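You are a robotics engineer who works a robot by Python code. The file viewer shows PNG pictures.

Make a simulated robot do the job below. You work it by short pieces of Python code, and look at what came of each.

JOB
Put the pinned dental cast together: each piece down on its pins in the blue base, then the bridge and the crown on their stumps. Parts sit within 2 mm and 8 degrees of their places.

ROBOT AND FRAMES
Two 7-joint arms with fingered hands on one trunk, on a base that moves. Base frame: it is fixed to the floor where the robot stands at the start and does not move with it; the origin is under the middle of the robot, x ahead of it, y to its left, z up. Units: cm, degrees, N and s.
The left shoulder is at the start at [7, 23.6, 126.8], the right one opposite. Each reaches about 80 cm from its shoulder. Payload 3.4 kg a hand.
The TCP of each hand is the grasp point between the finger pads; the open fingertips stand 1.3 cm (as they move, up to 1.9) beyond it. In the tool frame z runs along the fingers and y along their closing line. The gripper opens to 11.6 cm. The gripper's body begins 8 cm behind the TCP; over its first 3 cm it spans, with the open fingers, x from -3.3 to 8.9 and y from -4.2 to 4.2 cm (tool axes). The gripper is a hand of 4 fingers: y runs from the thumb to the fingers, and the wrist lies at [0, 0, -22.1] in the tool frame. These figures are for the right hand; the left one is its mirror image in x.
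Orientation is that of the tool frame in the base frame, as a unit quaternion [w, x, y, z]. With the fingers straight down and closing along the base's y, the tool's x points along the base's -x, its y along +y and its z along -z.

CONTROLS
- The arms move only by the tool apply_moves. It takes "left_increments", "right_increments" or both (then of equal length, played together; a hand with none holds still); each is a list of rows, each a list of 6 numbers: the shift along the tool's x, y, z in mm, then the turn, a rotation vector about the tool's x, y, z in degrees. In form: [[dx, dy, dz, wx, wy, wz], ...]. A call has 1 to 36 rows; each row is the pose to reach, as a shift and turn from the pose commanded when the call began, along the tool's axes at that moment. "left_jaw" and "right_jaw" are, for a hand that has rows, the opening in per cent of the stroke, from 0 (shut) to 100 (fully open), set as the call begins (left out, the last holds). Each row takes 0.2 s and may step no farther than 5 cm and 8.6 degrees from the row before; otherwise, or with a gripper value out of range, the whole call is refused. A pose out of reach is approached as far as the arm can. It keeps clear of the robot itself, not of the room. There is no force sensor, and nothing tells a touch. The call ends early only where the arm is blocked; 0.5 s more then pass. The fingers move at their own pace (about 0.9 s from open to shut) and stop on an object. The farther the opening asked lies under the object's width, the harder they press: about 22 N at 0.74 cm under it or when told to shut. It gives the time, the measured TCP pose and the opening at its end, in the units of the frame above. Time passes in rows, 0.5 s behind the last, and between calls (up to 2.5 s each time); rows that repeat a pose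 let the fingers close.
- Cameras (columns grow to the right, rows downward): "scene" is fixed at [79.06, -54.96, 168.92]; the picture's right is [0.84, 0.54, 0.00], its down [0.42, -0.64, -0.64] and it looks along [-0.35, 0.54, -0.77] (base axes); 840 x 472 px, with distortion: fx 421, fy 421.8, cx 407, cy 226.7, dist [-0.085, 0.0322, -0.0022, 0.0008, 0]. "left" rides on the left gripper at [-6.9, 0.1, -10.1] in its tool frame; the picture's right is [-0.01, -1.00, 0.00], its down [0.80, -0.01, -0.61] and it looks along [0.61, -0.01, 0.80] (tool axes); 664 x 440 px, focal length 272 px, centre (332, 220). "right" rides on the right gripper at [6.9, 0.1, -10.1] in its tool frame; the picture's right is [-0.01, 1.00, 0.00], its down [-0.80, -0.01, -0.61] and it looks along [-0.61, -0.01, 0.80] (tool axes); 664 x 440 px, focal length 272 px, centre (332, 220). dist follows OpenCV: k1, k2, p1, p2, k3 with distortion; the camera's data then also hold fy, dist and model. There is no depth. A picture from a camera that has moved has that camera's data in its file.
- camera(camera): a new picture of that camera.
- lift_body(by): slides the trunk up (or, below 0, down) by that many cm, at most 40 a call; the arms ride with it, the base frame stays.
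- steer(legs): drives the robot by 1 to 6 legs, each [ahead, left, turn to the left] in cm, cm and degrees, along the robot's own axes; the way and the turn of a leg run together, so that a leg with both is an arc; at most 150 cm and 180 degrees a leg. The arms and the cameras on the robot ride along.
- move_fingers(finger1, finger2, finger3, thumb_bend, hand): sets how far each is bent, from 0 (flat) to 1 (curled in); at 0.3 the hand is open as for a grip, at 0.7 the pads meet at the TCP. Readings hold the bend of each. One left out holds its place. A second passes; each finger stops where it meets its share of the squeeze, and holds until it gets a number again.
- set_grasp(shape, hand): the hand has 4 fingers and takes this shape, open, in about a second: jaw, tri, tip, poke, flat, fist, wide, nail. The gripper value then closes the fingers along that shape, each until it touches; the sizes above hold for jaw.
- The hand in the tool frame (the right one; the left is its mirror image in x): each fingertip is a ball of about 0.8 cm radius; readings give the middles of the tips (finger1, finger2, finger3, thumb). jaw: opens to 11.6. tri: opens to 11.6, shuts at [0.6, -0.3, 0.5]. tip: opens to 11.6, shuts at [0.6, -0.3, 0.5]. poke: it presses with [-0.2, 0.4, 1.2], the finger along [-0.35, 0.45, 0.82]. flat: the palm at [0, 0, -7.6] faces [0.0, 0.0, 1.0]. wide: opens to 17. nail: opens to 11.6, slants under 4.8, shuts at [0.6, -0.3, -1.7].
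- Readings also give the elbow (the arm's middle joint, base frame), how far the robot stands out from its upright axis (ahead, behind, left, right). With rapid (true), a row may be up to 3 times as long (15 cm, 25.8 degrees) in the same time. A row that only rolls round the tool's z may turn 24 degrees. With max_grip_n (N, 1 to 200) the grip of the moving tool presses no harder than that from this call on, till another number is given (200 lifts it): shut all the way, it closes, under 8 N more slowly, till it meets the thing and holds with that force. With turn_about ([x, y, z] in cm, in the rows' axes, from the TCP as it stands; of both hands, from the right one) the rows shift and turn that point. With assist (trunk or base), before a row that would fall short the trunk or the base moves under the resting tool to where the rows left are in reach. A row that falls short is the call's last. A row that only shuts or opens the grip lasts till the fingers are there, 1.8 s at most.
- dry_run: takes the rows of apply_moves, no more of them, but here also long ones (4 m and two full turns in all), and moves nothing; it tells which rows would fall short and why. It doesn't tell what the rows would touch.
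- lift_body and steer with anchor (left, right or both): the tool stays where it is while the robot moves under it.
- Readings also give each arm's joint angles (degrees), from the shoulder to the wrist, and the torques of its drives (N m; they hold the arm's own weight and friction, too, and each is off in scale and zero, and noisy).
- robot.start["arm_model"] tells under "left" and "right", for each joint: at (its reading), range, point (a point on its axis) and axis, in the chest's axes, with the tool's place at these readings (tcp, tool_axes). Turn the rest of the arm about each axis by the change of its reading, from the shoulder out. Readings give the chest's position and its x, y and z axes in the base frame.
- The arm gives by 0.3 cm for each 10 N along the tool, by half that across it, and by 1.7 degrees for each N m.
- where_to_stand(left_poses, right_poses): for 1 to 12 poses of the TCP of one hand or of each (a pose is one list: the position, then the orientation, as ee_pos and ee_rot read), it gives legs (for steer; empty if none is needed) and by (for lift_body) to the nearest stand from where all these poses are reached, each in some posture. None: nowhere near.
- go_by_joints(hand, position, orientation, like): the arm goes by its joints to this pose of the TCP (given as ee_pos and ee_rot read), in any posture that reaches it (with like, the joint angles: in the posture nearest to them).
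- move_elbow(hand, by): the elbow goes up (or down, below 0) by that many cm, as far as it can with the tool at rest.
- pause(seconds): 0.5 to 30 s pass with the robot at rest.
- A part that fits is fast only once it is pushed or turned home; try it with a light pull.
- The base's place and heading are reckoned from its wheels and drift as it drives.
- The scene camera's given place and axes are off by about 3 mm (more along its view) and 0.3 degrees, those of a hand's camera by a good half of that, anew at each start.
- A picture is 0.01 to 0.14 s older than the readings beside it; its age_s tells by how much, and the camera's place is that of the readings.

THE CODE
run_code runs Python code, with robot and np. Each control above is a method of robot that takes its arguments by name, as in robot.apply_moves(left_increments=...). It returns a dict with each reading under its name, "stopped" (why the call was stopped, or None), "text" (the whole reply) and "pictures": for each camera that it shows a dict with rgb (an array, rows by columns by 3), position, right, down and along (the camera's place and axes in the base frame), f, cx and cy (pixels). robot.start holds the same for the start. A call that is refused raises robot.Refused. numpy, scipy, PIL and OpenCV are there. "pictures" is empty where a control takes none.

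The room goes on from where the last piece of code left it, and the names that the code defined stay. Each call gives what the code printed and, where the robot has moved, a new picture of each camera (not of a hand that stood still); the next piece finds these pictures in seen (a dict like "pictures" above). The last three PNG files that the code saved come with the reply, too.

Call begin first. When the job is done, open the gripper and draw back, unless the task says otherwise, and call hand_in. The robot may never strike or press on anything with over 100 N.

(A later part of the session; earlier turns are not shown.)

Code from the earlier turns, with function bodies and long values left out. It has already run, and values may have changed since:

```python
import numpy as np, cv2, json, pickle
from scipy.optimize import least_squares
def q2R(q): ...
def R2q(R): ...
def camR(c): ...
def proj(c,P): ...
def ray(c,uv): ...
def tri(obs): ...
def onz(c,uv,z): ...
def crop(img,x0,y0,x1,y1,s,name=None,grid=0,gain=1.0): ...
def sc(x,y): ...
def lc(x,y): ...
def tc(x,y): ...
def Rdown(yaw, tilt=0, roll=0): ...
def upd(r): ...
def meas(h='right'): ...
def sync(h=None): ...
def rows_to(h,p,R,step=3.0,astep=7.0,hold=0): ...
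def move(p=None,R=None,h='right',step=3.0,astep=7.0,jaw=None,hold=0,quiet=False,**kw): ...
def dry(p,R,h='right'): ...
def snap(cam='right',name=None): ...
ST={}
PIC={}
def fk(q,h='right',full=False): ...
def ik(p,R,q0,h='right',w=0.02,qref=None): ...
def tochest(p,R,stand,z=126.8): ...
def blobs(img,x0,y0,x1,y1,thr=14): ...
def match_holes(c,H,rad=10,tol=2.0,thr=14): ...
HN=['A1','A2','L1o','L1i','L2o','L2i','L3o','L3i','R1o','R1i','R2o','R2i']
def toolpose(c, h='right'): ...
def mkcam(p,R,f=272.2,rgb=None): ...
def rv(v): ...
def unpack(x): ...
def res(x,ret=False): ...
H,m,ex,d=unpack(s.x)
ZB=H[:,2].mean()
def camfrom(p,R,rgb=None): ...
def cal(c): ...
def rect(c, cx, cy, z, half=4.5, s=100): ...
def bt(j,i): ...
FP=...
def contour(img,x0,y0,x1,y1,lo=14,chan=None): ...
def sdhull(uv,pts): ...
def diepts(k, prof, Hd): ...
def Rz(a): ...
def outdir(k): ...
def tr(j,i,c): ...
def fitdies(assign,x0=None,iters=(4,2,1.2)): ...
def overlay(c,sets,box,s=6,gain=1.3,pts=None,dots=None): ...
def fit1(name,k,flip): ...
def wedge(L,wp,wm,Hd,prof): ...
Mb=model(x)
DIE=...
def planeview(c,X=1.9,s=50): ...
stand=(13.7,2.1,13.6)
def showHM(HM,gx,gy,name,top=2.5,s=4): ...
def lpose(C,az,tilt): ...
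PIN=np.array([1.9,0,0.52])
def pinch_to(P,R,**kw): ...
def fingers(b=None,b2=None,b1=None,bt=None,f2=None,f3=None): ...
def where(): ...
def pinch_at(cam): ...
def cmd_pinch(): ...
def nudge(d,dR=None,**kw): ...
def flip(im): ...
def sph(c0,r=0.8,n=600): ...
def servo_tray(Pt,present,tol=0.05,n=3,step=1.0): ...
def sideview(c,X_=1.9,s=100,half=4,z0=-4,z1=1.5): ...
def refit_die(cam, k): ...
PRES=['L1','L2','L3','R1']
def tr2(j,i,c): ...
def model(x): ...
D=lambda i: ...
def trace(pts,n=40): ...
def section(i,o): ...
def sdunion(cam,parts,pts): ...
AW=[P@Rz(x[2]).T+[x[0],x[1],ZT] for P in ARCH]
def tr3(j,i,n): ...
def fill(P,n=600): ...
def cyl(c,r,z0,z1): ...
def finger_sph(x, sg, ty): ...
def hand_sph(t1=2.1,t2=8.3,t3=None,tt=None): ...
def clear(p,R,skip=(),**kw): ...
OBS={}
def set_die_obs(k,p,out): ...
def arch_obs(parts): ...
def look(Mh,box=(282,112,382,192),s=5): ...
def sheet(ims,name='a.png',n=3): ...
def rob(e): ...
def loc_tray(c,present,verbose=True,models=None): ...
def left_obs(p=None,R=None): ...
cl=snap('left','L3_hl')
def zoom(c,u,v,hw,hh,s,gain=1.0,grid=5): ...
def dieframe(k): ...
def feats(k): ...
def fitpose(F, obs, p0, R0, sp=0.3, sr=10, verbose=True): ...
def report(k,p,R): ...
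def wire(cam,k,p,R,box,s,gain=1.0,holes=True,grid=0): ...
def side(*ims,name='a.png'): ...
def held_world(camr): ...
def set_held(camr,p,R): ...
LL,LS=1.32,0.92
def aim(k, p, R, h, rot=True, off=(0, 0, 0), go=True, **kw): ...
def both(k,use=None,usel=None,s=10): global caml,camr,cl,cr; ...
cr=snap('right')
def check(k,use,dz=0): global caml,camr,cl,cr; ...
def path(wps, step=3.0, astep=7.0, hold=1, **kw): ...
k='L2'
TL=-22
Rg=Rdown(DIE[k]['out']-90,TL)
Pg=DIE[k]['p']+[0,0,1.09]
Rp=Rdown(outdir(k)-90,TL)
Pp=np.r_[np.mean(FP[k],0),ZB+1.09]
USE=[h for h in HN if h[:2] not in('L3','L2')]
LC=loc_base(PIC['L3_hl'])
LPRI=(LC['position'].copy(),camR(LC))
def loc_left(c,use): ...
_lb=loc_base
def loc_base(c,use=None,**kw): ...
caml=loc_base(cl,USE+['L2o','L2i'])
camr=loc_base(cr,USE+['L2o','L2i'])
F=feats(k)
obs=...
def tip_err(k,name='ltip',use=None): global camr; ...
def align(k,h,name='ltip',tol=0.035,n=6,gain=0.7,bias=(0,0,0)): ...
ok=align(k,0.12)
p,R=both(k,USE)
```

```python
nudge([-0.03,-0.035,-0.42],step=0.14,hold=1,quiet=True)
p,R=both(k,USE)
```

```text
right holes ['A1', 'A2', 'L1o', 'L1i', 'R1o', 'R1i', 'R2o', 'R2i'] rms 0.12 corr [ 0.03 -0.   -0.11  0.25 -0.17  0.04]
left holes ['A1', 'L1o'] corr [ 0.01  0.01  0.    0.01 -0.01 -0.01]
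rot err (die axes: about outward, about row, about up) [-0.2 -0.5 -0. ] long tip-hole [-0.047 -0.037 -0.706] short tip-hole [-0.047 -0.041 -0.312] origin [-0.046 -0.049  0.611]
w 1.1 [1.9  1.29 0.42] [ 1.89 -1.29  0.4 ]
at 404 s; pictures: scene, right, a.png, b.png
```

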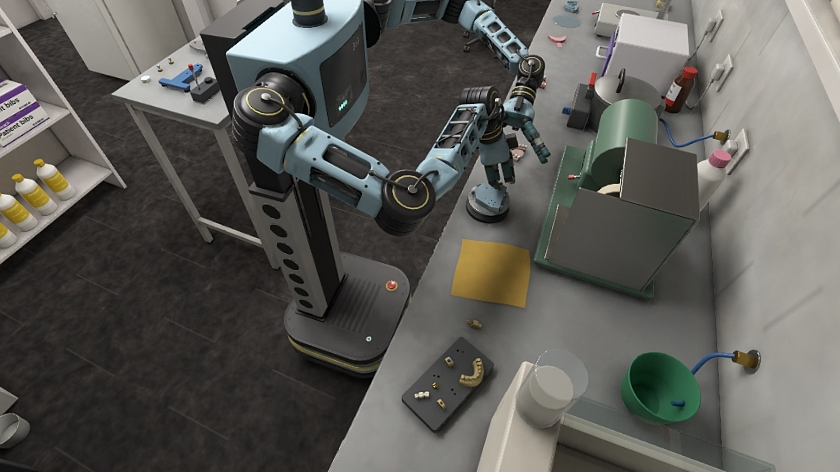

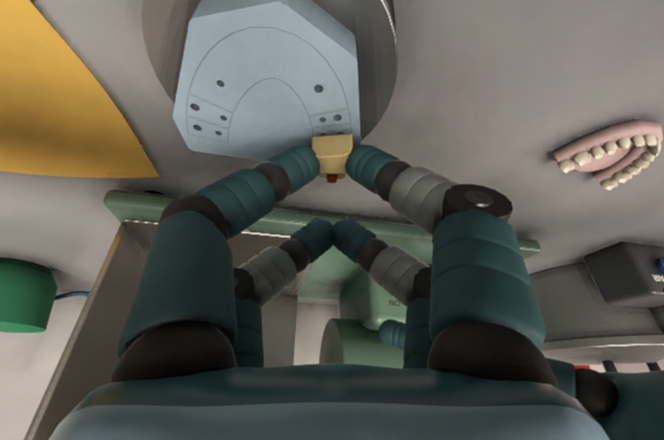

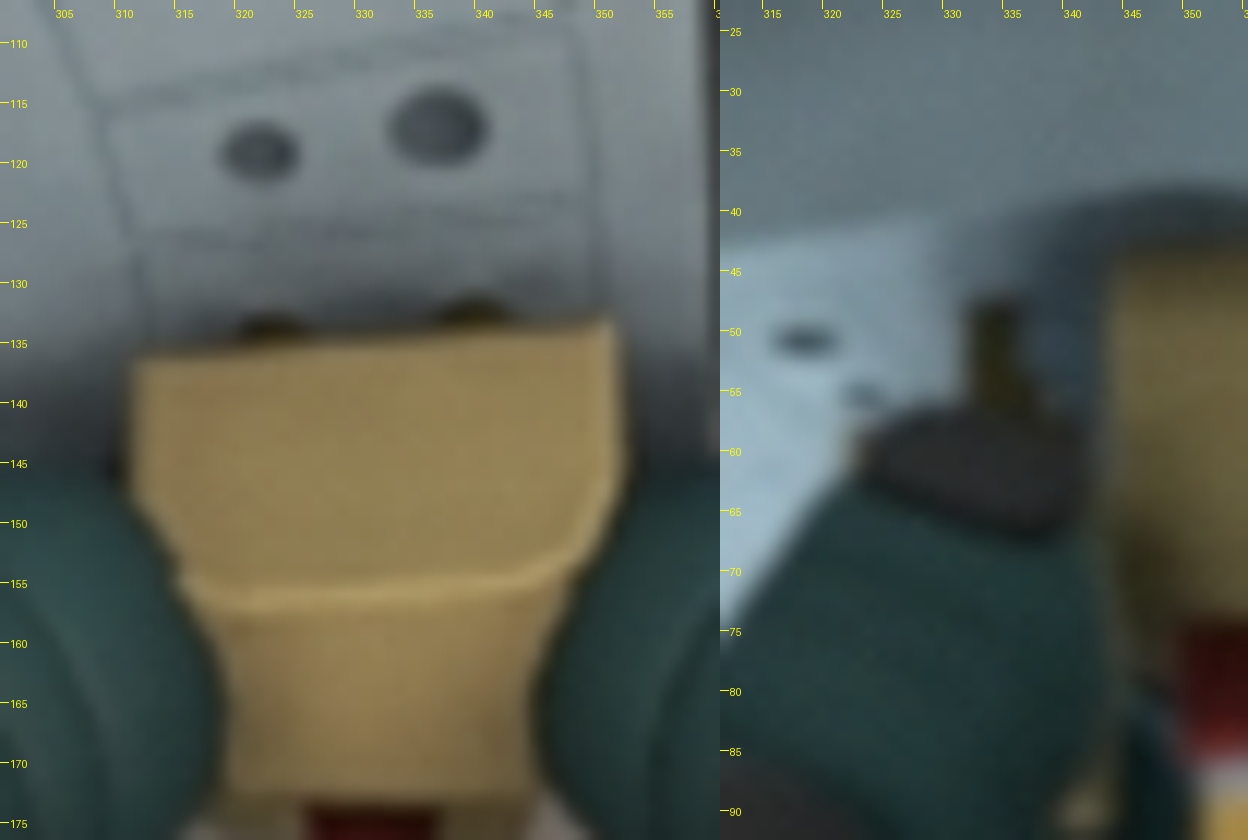

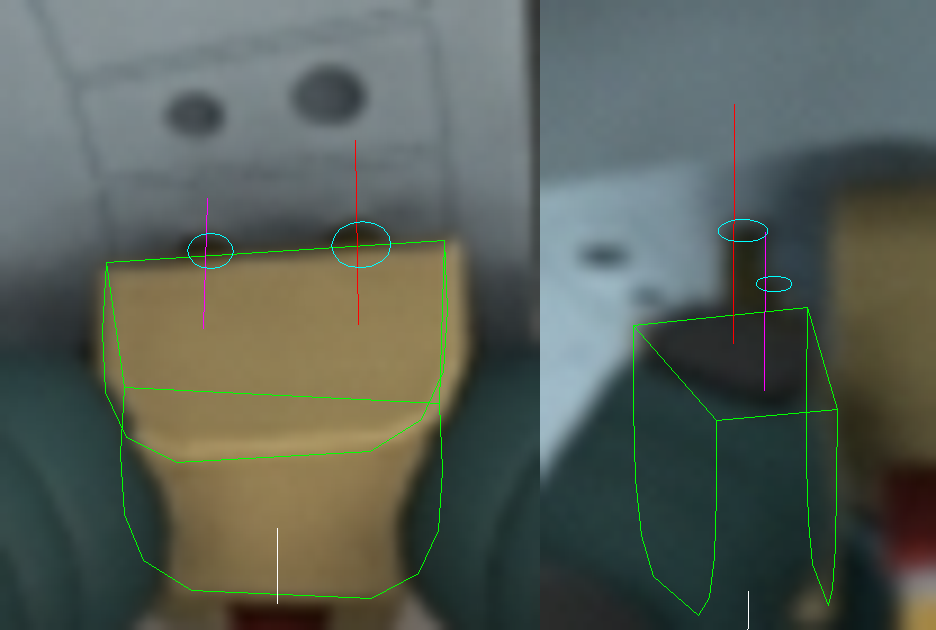

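```python
nudge([0.02,0.02,-0.48],step=0.16,hold=1,quiet=True)
print(tip_err(k)+[0,0,LL])
move(jaw=19,hold=6)
nudge([0,0,2.2],step=0.6,hold=1)
check(k,USE)
set_die_obs(k,dieframe(k)[0],outdir(k))
k='L1'; Rg=Rdown(DIE[k]['out']-90,-22); Pg=DIE[k]['p']+[0,0,1.09]
print(clear(Pg-Rg@PIN,Rg,t1=1.85,t2=1.85),clear(Pg-Rg@PIN,Rg,t1=1.3,t2=.6))
print(ik(*tochest(Pg-Rg@PIN,Rg,stand,127.3),np.array([65,65,-75,90,85,-75,-150])))
```

```text
[0.027 0.034 0.148]
right t 407.3 at [58.55 19.78 97.51] err [ 0.17  0.24 -0.07] rot err [ 0.02 -0.13  0.09] w 2.28
right t 408.6 at [58.54 19.53 99.64] err [ 0.16 -0.01 -0.14] rot err [ 0.02 -0.13  0.09] w 2.29
right holes ['A1', 'A2', 'L1o', 'L1i', 'R1o', 'R1i', 'R2o', 'R2i'] rms 0.08 corr [ 0.01  0.02 -0.01  0.1   0.03 -0.08]
left holes ['A1', 'A2', 'L1o', 'R1i'] corr [ 0.01  0.   -0.01 -0.01  0.01 -0.04]
{'L1': 0.27, 'arch': 1.44, 'crown': 0.57, 'bridge': 0.04, 'tray': 0.01, 'table': 1.92} {'L1': -0.26, 'arch': 1.19, 'crown': 0.97, 'bridge': 0.39, 'tray': 0.01, 'table': 1.92}
(array([  30.798,   70.5  ,  -35.737,   75.174,   94.625,  -72.469, -154.626]), np.float64(0.002229407574188222), np.float64(17.373836289061643))
at 409 s; pictures: scene, right, b.png
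```

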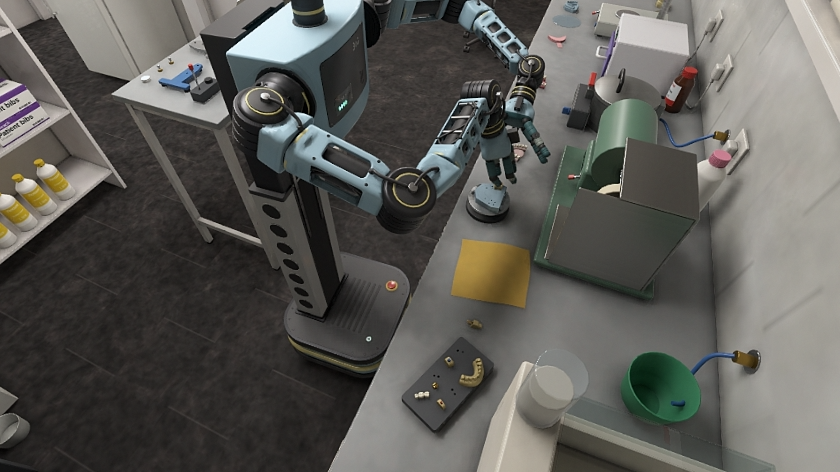

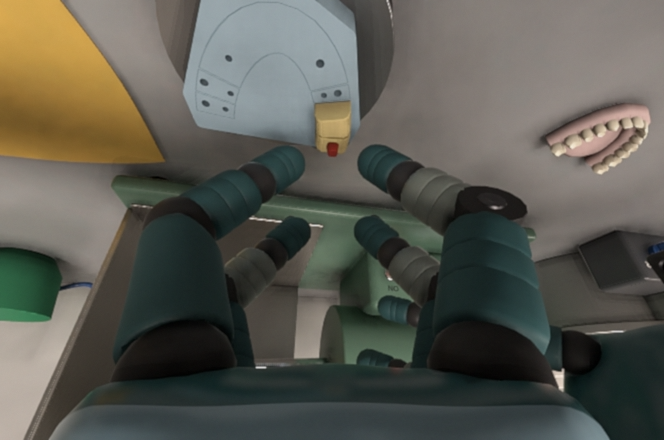

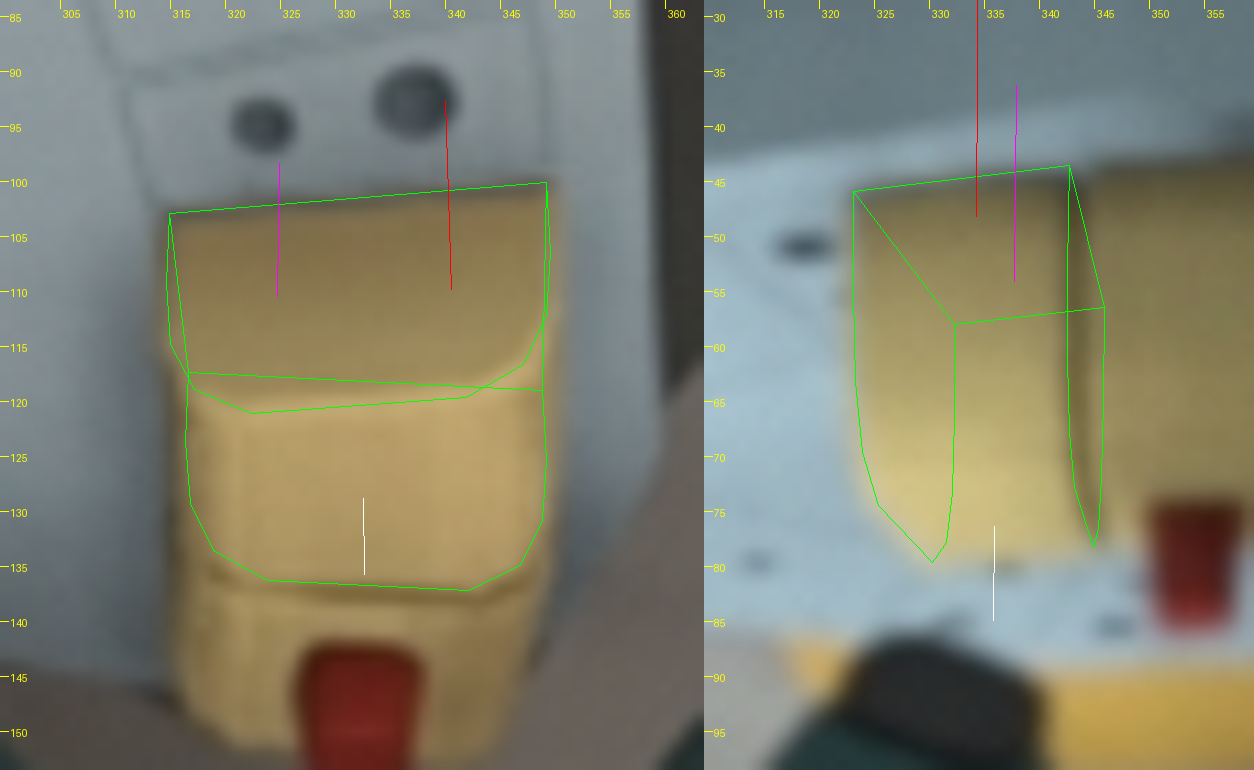

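```python
_sd=sdhull
def sdm(cam,M,pts): return sdunion(cam,M,pts) if isinstance(M,list) else sdhull(proj(cam,M),pts)
def loc_tray(c,present,verbose=True,models=None):
    models=models or Mb
    p0,R0=toolpose(c); ct=contour(c['rgb'],150,2,520,340); x=np.zeros(6)
    mk=lambda x: camfrom(p0+x[:3],rv(x[3:])@R0,c['rgb'])
    for tol in (5,2.5,1.2):
        sel={}
        for k in present:
            if (((np.vstack(models[k])-mk(x)['position'])@camR(mk(x)))[:,2]<2).any(): continue
            sd,nn=sdm(mk(x),models[k],ct); ok=(np.abs(sd)<tol)&((nn*ct[:,2:]).sum(1)>0.9)
            if ok.sum()>5: sel[k]=ct[ok]
        f=lambda x: np.concatenate([(0.15 if k=='arch' else 0.3)*rob(sdm(mk(x),models[k],p)[0]/0.4) for k,p in sel.items()]+[x[:3]/0.06,x[3:]/0.09])
        s=least_squares(f,x,max_nfev=20,x_scale=.1); x=s.x
    if verbose: print('tray loc',{k:len(v) for k,v in sel.items()},'corr',x.round(2))
    return mk(x)
Mb['arch']=AW; PRES=['L1','R1','arch']; TL=-22
nudge([0,-1,2.5],quiet=True)
path([([60,4,101],Rdown(35,TL)),([67,-22,100],Rdown(60,TL)),(Pg+[0,0,5],Rg),(Pg+[0,0,2.5],Rg)],hold=2)
move(jaw=18,hold=4)
cam=servo_tray(Pg+[0,0,0.9],PRES,tol=0.06,n=3)
print(ST['right_fingertips'])
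overlay(cam,[Mb['L1'],Mb['R1']],(252,70,412,210),6,dots=[Pg]).save('a.png')
```

```text
t 414.7 err [0.29 0.14 0.09] w 2.29 [51.9, 78.9, -60.9, 80.5, 104.1, -69.1, -152.1]
right t 415.8 at [ 71.94 -31.22  96.85] err [0.27 0.14 0.09] rot err [-0.09 -0.11 -0.27] w 2.1
 err [-0.193 -0.164 -1.693]
 err [ 0.025  0.062 -0.068]
 err [-0.045  0.056  0.039]
[[1.91, 1.8, 0.47], [-1.9, 1.9, 0.41], [-1.95, -1.8, 0.48], [1.94, -1.94, 0.52]]
at 418 s; pictures: scene, right, a.png
```

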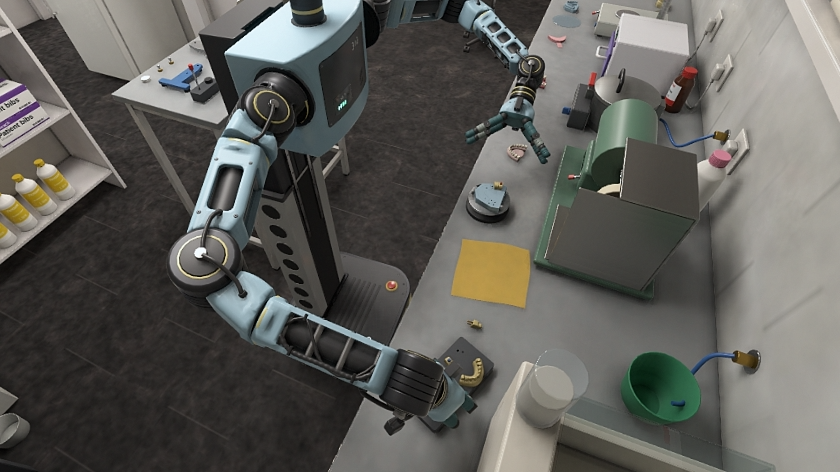

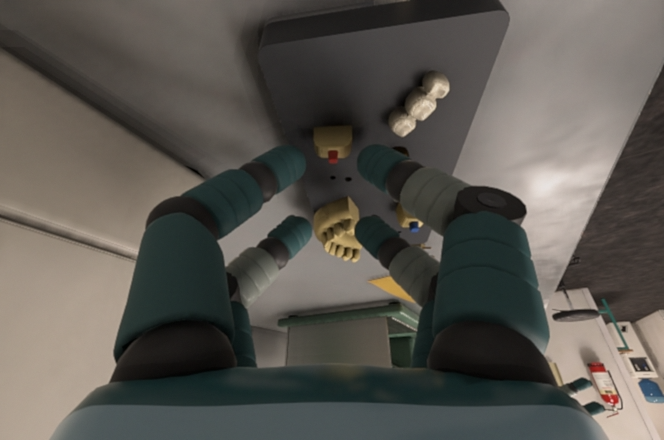

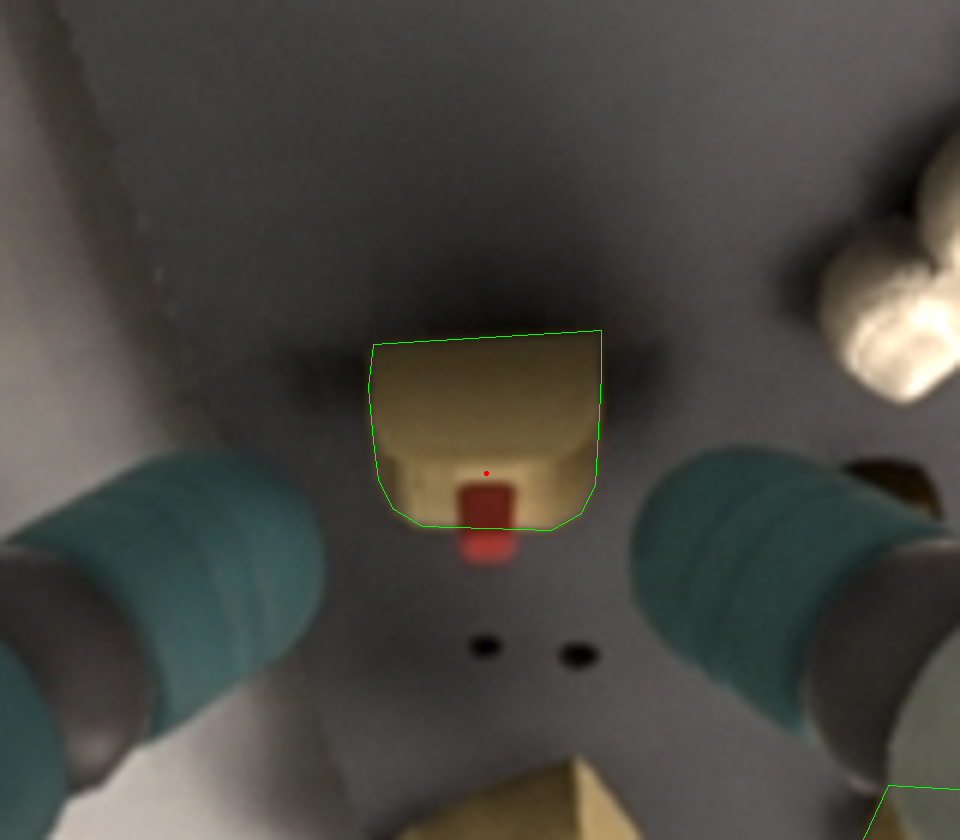

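```python
cam=servo_tray(Pg+[0,0,0.3],PRES,tol=0.06,n=2,step=0.3)
cam=servo_tray(Pg,PRES,tol=0.035,n=4,step=0.2)
print(cmd_pinch()-Pg,ST['right_fingertips'])
Mh=(Mb[k]-cam['tp'])@cam['tR']; ims=[look(Mh)]
HELD=dict(k=k,p=(DIE[k]['p']-cam['tp'])@cam['tR'],R=cam['tR'].T@Rz(DIE[k]['out']))
move(jaw=5,hold=6,max_grip_n=8); ims.append(look(Mh))
nudge([0,0,0.6],step=0.2,hold=0); ims.append(look(Mh))
sheet(ims)
```

```text
err [-0.046  0.049 -0.558]
 err [0.04  0.088 0.015]
 final err [ 0.006 -0.036  0.046]
 err [ 0.005 -0.042 -0.25 ]
 err [ 0.026 -0.026  0.022]
[-0.169 -0.007 -0.054] [[1.91, 1.8, 0.47], [-1.9, 1.9, 0.41], [-1.95, -1.8, 0.48], [1.94, -1.94, 0.52]]
t 420.0 w 2.1 [1.91 1.8  0.47] [ 1.94 -1.94  0.52] 1.9 -1.8
right t 422.2 at [ 71.54 -31.33  94.32] err [0.04 0.04 0.11] rot err [-0.09  0.01  0.01] w 1.08
t 422.2 w 1.08 [1.85 1.37 0.43] [ 1.98 -1.25  0.41] 0.8 -0.53
right t 423.2 at [ 71.55 -31.37  94.84] err [ 0.05 -0.    0.03] rot err [-0.09  0.01  0.01] w 1.09
t 423.2 w 1.09 [1.85 1.37 0.43] [ 1.98 -1.25  0.41] 0.8 -0.53
at 423 s; pictures: scene, right, a.png
```

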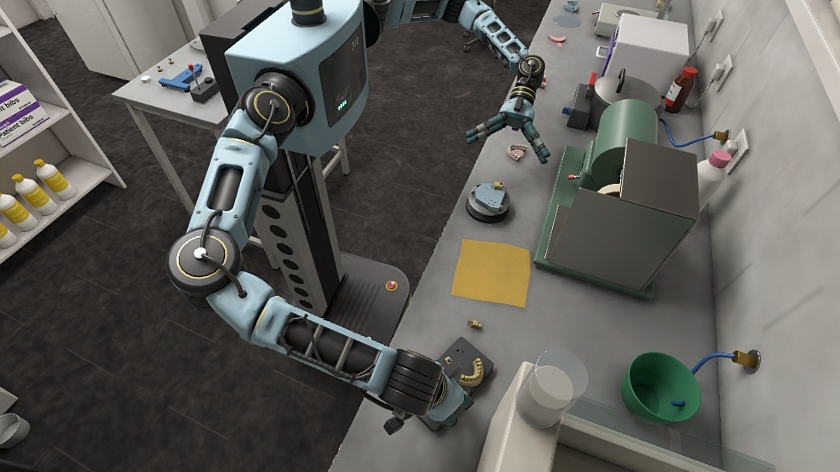

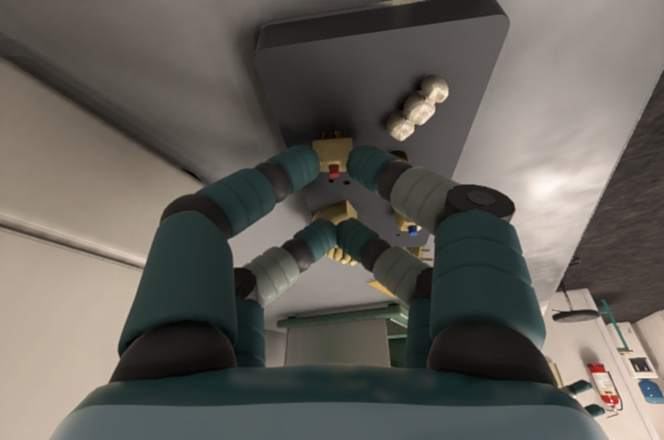

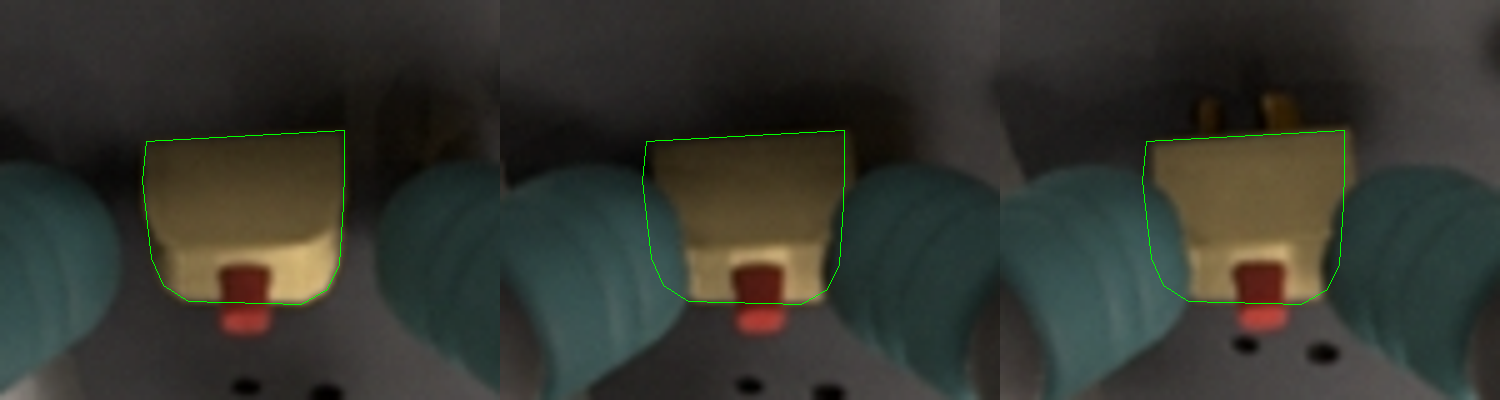

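```python
PRES.remove('L1'); OBS.pop('L1')
Rp=Rdown(outdir(k)-90,TL); Pp=np.r_[np.mean(FP[k],0),ZB+1.09]
for d_ in ([0,0,2],[0,0,0]): print(clear(Pp+d_-Rp@PIN,Rp,t1=1.35,t2=.7),clear(Pp+d_-Rp@PIN,Rp,t1=1.9,t2=1.9))
nudge([0,0,1.0],step=0.34,quiet=True)
path([(Pg+[0,0,4.9],Rg),([65,-10,98],Rdown(50,TL)),([56.5,8,100],Rp),(Pp+[-.6,-2,3.2],Rp),(Pp+[-.2,-.15,2.0],Rp)],hold=2)
USE=['A1','A2','R1o','R1i','R2o','R2i']
p,R=both(k,USE+['L1o','L1i'])
```

```text
{'base': 1.99, 'L3': 1.32, 'L2': 1.12} {'base': 1.99, 'L3': 1.68, 'L2': 1.52}
{'stand': 1.56, 'base': 0.02, 'L3': 0.53, 'L2': -0.12} {'stand': 1.56, 'base': 0.0, 'L3': 0.79, 'L2': 0.38}
t 429.2 err [-0.08  0.12  0.07] w 0.98 [67.0, 10.7, -78.5, 98.8, 48.6, -89.5, -27.8]
right holes ['A1', 'A2', 'R1o', 'R1i', 'R2o', 'R2i', 'L1o', 'L1i'] rms 0.13 corr [ 0.06  0.   -0.05  0.28 -0.01 -0.11]
left holes ['A1', 'R1o', 'L1o'] corr [ 0.02 -0.    0.   -0.02 -0.02 -0.07]
rot err (die axes: about outward, about row, about up) [-0.2 -0.3  0.4] long tip-hole [-0.207 -0.058  0.733] short tip-hole [-0.204 -0.058  1.13 ] origin [-0.205 -0.065  2.052]
w 0.98 [1.89 1.17 0.43] [ 1.87 -1.21  0.39]
at 429 s; pictures: scene, right, a.png, b.png
```

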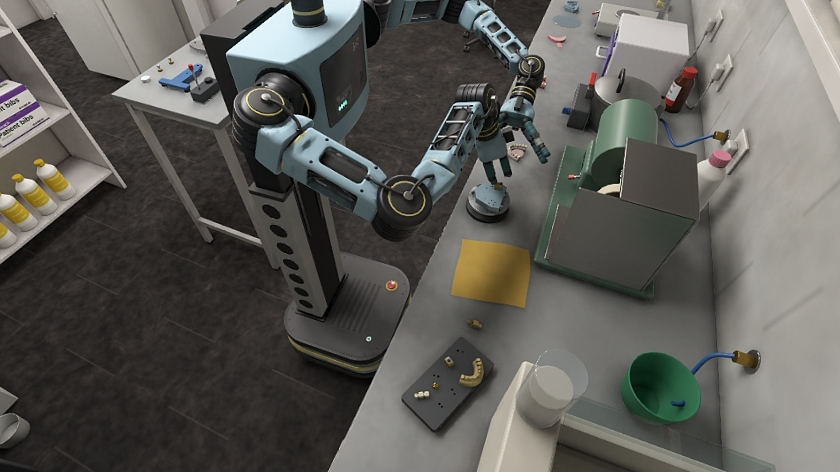

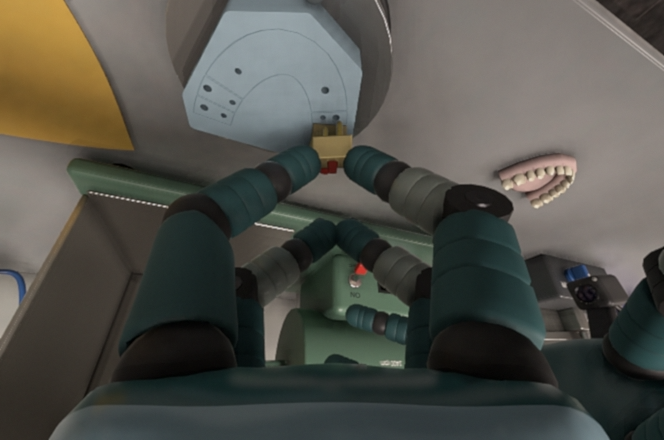

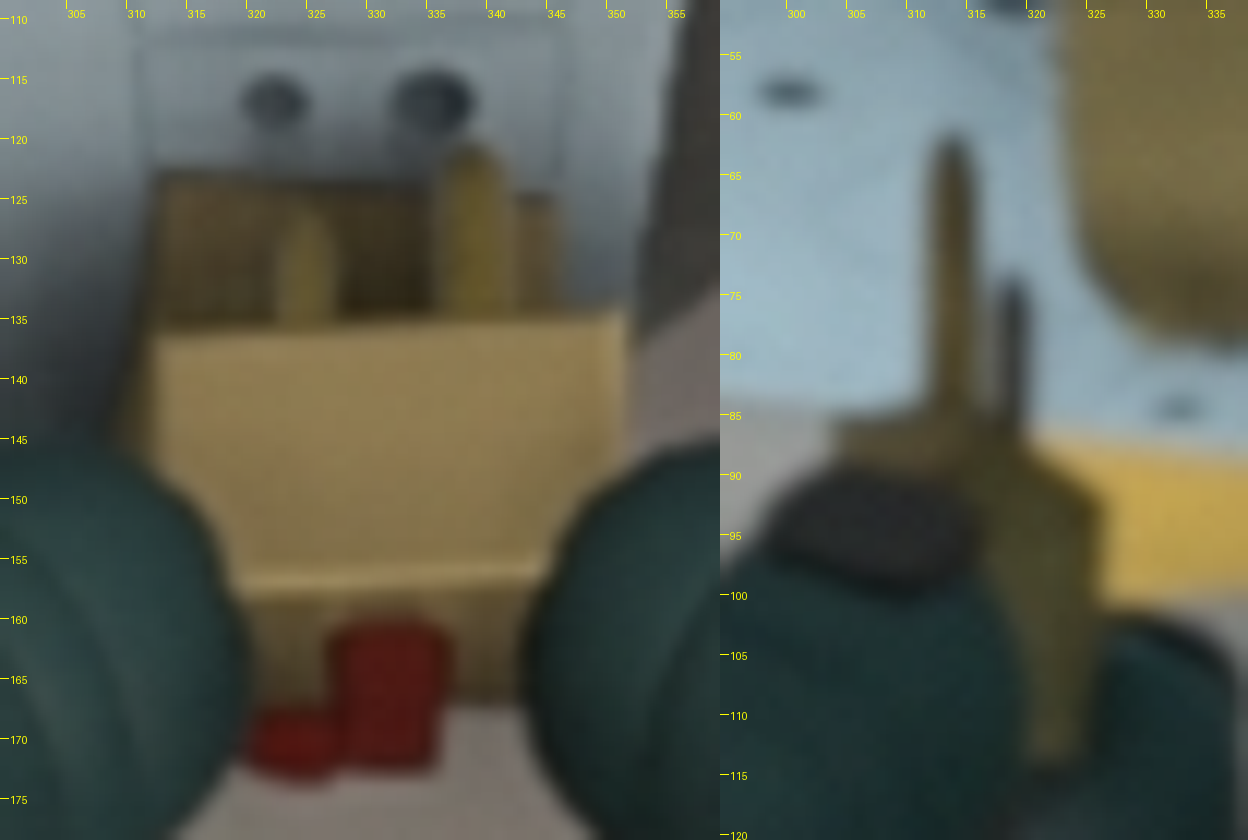

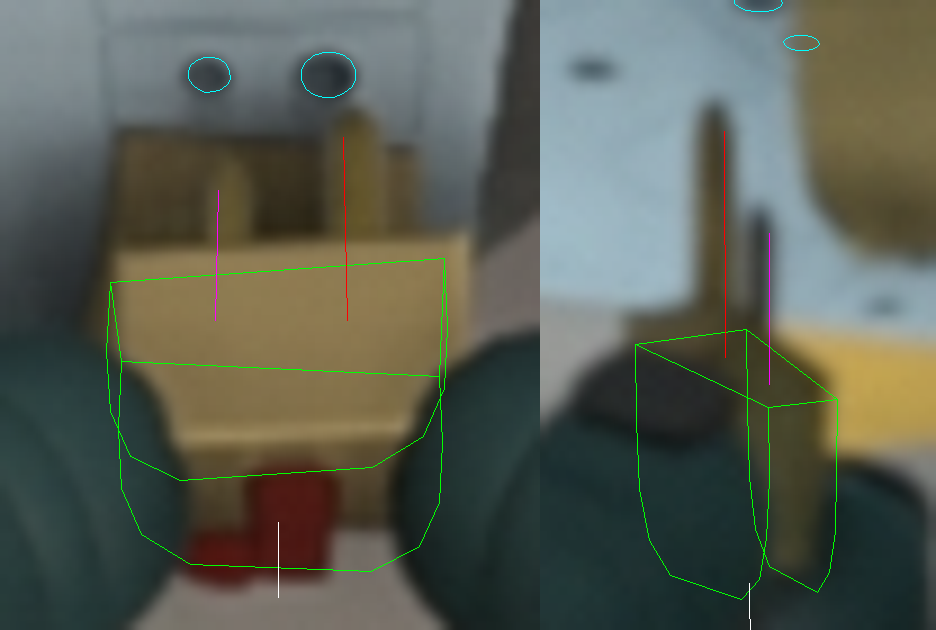

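```python
F=feats(k)
obs=[(camr,'ltip',338.7,120.8,.4),(camr,'stip',325.3,125.8,.5),(camr,'if',312.7,136.2,.5),(camr,'of',None,134.6,.5),(camr,'top',331.5,170.3,.7),
     (caml,'ltip',313.8,61.4,.3),(caml,'stip',318.9,72.9,.3),(caml,F['ltip']+[0,0,1.0],313.5,None,.3),(caml,'of',304,85,.6)]
p,R=fitpose(F,obs,p,R,sr=3); report(k,p,R); set_held(camr,p,R)
aim(k,p,R,LL+0.18,rot=False,step=0.25,hold=1,off=(-0.03,-0.02,0))
p,R=both(k,USE)
```

```text
res px [[0.3, -0.2], [-0.3, 0.4], [0.4, -0.3], [0.0, -0.8], [-0.1, 0.4], [0.1, 0.1], [-0.1, 0.1], [0.4, 0.0], [-0.0, 0.3]] sd [0.01 0.01 0.01 0.59 0.57 1.  ]
rot err (die axes: about outward, about row, about up) [-0.5 -0.8 -0.4] long tip-hole [-0.274 -0.025  0.564] short tip-hole [-0.278 -0.034  0.955] origin [-0.275 -0.048  1.879]
shift [ 0.244  0.005 -0.384] turn [0. 0. 0.]
right holes ['A1', 'A2', 'R1o', 'R1i', 'R2o', 'R2i'] rms 0.10 corr [0.07 0.01 0.05 0.14 0.01 0.05]
left holes ['R1o'] corr [ 0.14  0.05 -0.08  0.09 -0.03  0.15]
rot err (die axes: about outward, about row, about up) [-0.4 -0.7 -0.8] long tip-hole [ 0.021 -0.103  0.155] short tip-hole [ 0.014 -0.113  0.547] origin [ 0.019 -0.124  1.471]
w 0.98 [1.89 1.17 0.43] [ 1.87 -1.21  0.39]
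at 431 s; pictures: scene, right, a.png, b.png
```

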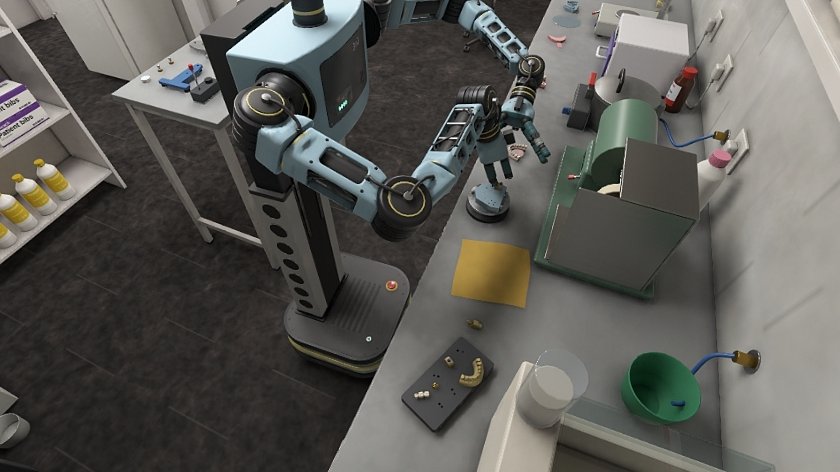

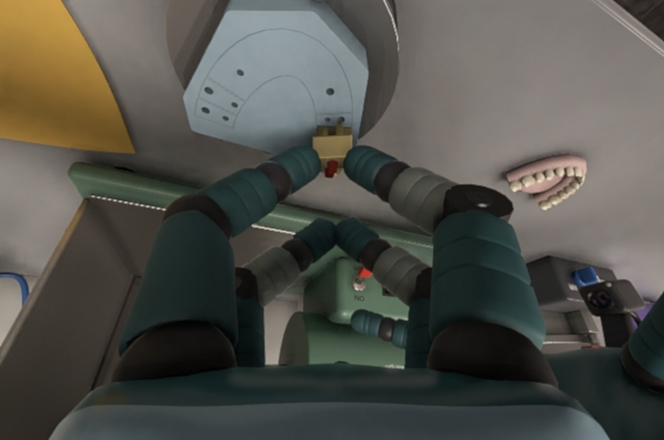

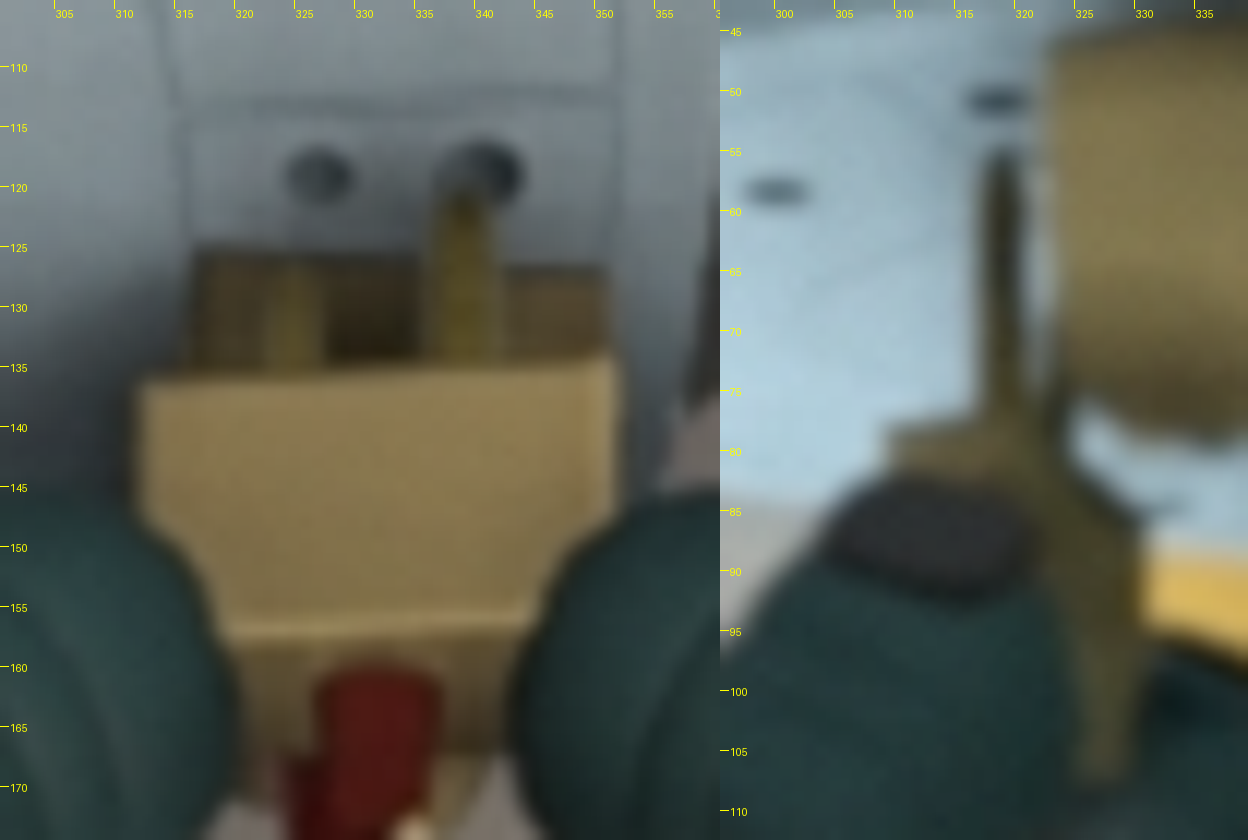

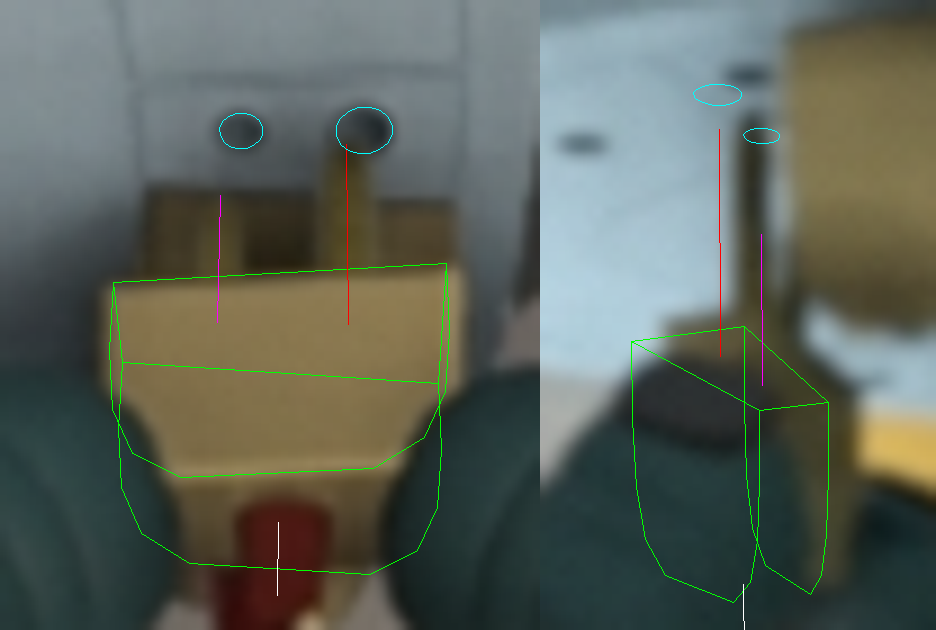

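```python
def loc_left(c,use):
    p0,R0=LPRI; mk=lambda p,R: mkcam(p,R,272.2,c['rgb']); idx=np.array([HN.index(u) for u in use])
    ob=match_holes(mk(p0,R0),H[idx],rad=1.8,tol=1.0,thr=6); ks=list(ob)
    if not ks: print('left: no holes'); return mk(p0,R0)
    uv=np.array([ob[k] for k in ks]); Hh=H[idx[ks]]
    s=least_squares(lambda x: np.r_[rob((proj(mk(p0+x[:3],rv(x[3:])@R0),Hh)-uv).ravel()/0.1),x[:3]/.05,x[3:]/.08],np.zeros(6))
    print('left holes',[HN[i] for i in idx[ks]],'corr',s.x.round(2)); return mk(p0+s.x[:3],rv(s.x[3:])@R0)
ok=align(k,0.12,tol=0.04,gain=0.6,bias=(-0.012,-0.008,0))
if ok: nudge([0,0,-0.40],step=0.14,hold=1,quiet=True)
p,R=both(k,USE)
```

```text
e [ 0.023 -0.1    0.052]
 e [ 0.034 -0.108  0.014]
 e [ 0.067  0.082 -0.057]
 e [ 0.072  0.045 -0.011]
 e [ 0.028 -0.011  0.04 ]
right holes ['A1', 'A2', 'R1o', 'R1i', 'R2o', 'R2i'] rms 0.11 corr [ 0.03 -0.06 -0.04  0.02 -0.08 -0.07]
left holes ['A1'] corr [ 0.  0. -0.  0. -0.  0.]
rot err (die axes: about outward, about row, about up) [-0.3 -0.5 -0.9] long tip-hole [ 0.002 -0.066 -0.233] short tip-hole [-0.007 -0.076  0.16 ] origin [-0.003 -0.084  1.083]
w 0.98 [1.92 1.27 0.41] [ 1.87 -1.21  0.39]
at 434 s; pictures: scene, right, a.png, b.png
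```

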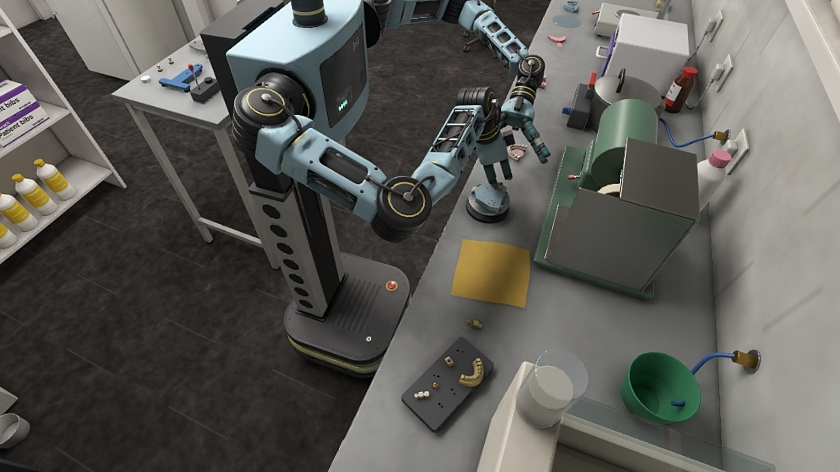

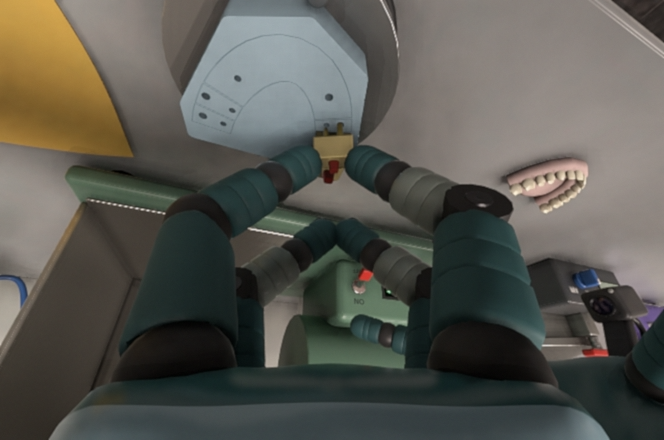

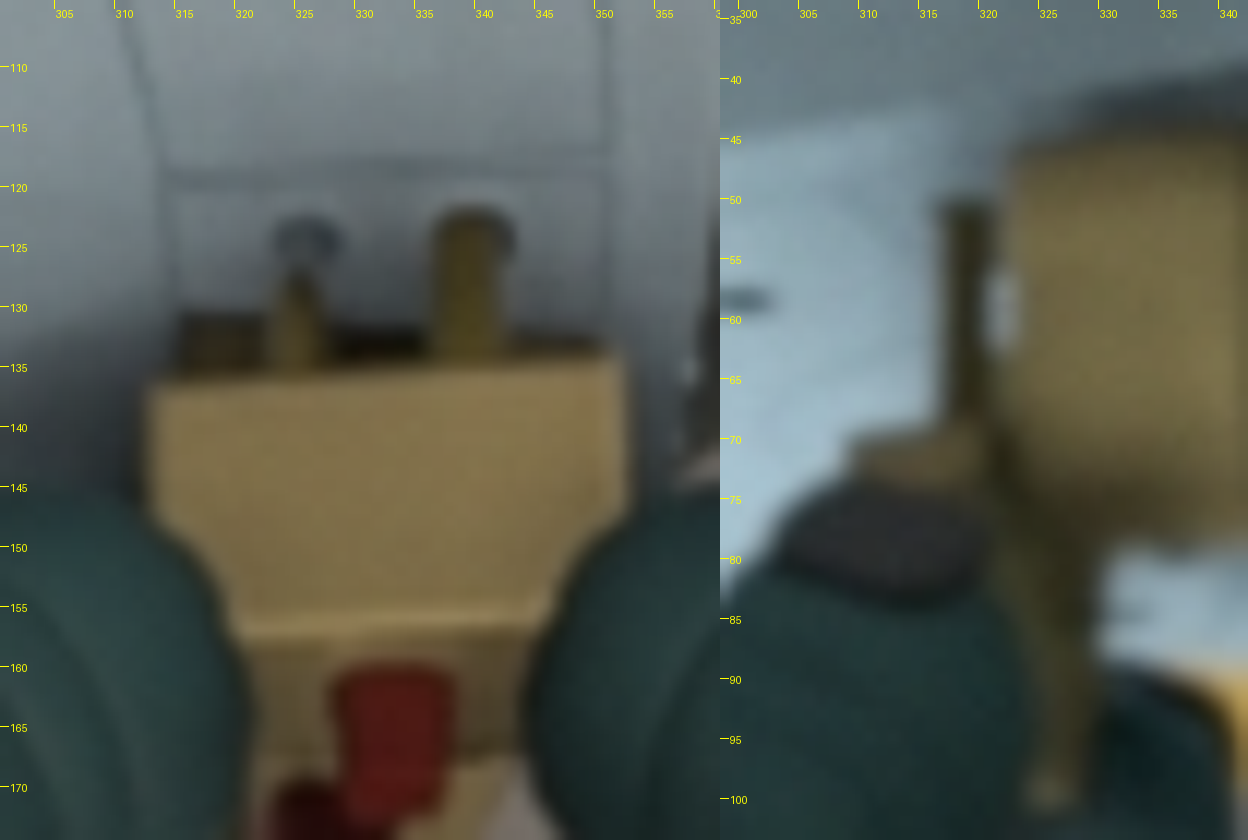

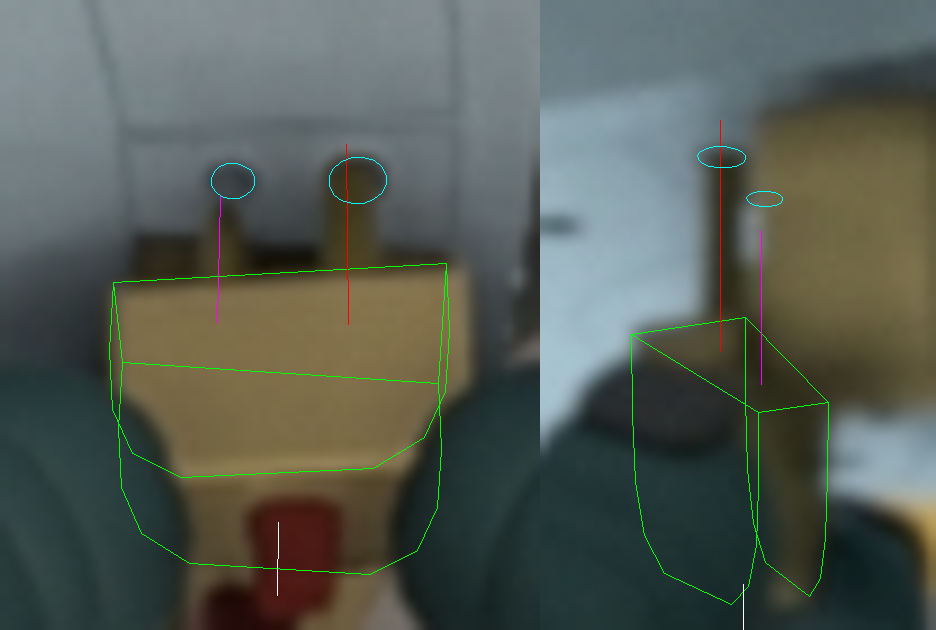

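```python
nudge([-0.02,0.03,-0.55],step=0.14,hold=1,quiet=True)
p,R=both(k,USE)
```

```text
right holes ['A1', 'A2', 'R1o', 'R1i', 'R2o', 'R2i'] rms 0.20 corr [ 0.03  0.02 -0.06  0.09 -0.01 -0.05]
left holes ['A1'] corr [ 0.01  0.   -0.    0.   -0.    0.01]
rot err (die axes: about outward, about row, about up) [-0.3 -0.6 -0.9] long tip-hole [-0.061 -0.003 -0.81 ] short tip-hole [-0.069 -0.013 -0.417] origin [-0.064 -0.021  0.506]
w 0.98 [1.92 1.27 0.41] [ 1.87 -1.21  0.39]
at 435 s; pictures: scene, right, a.png, b.png
```

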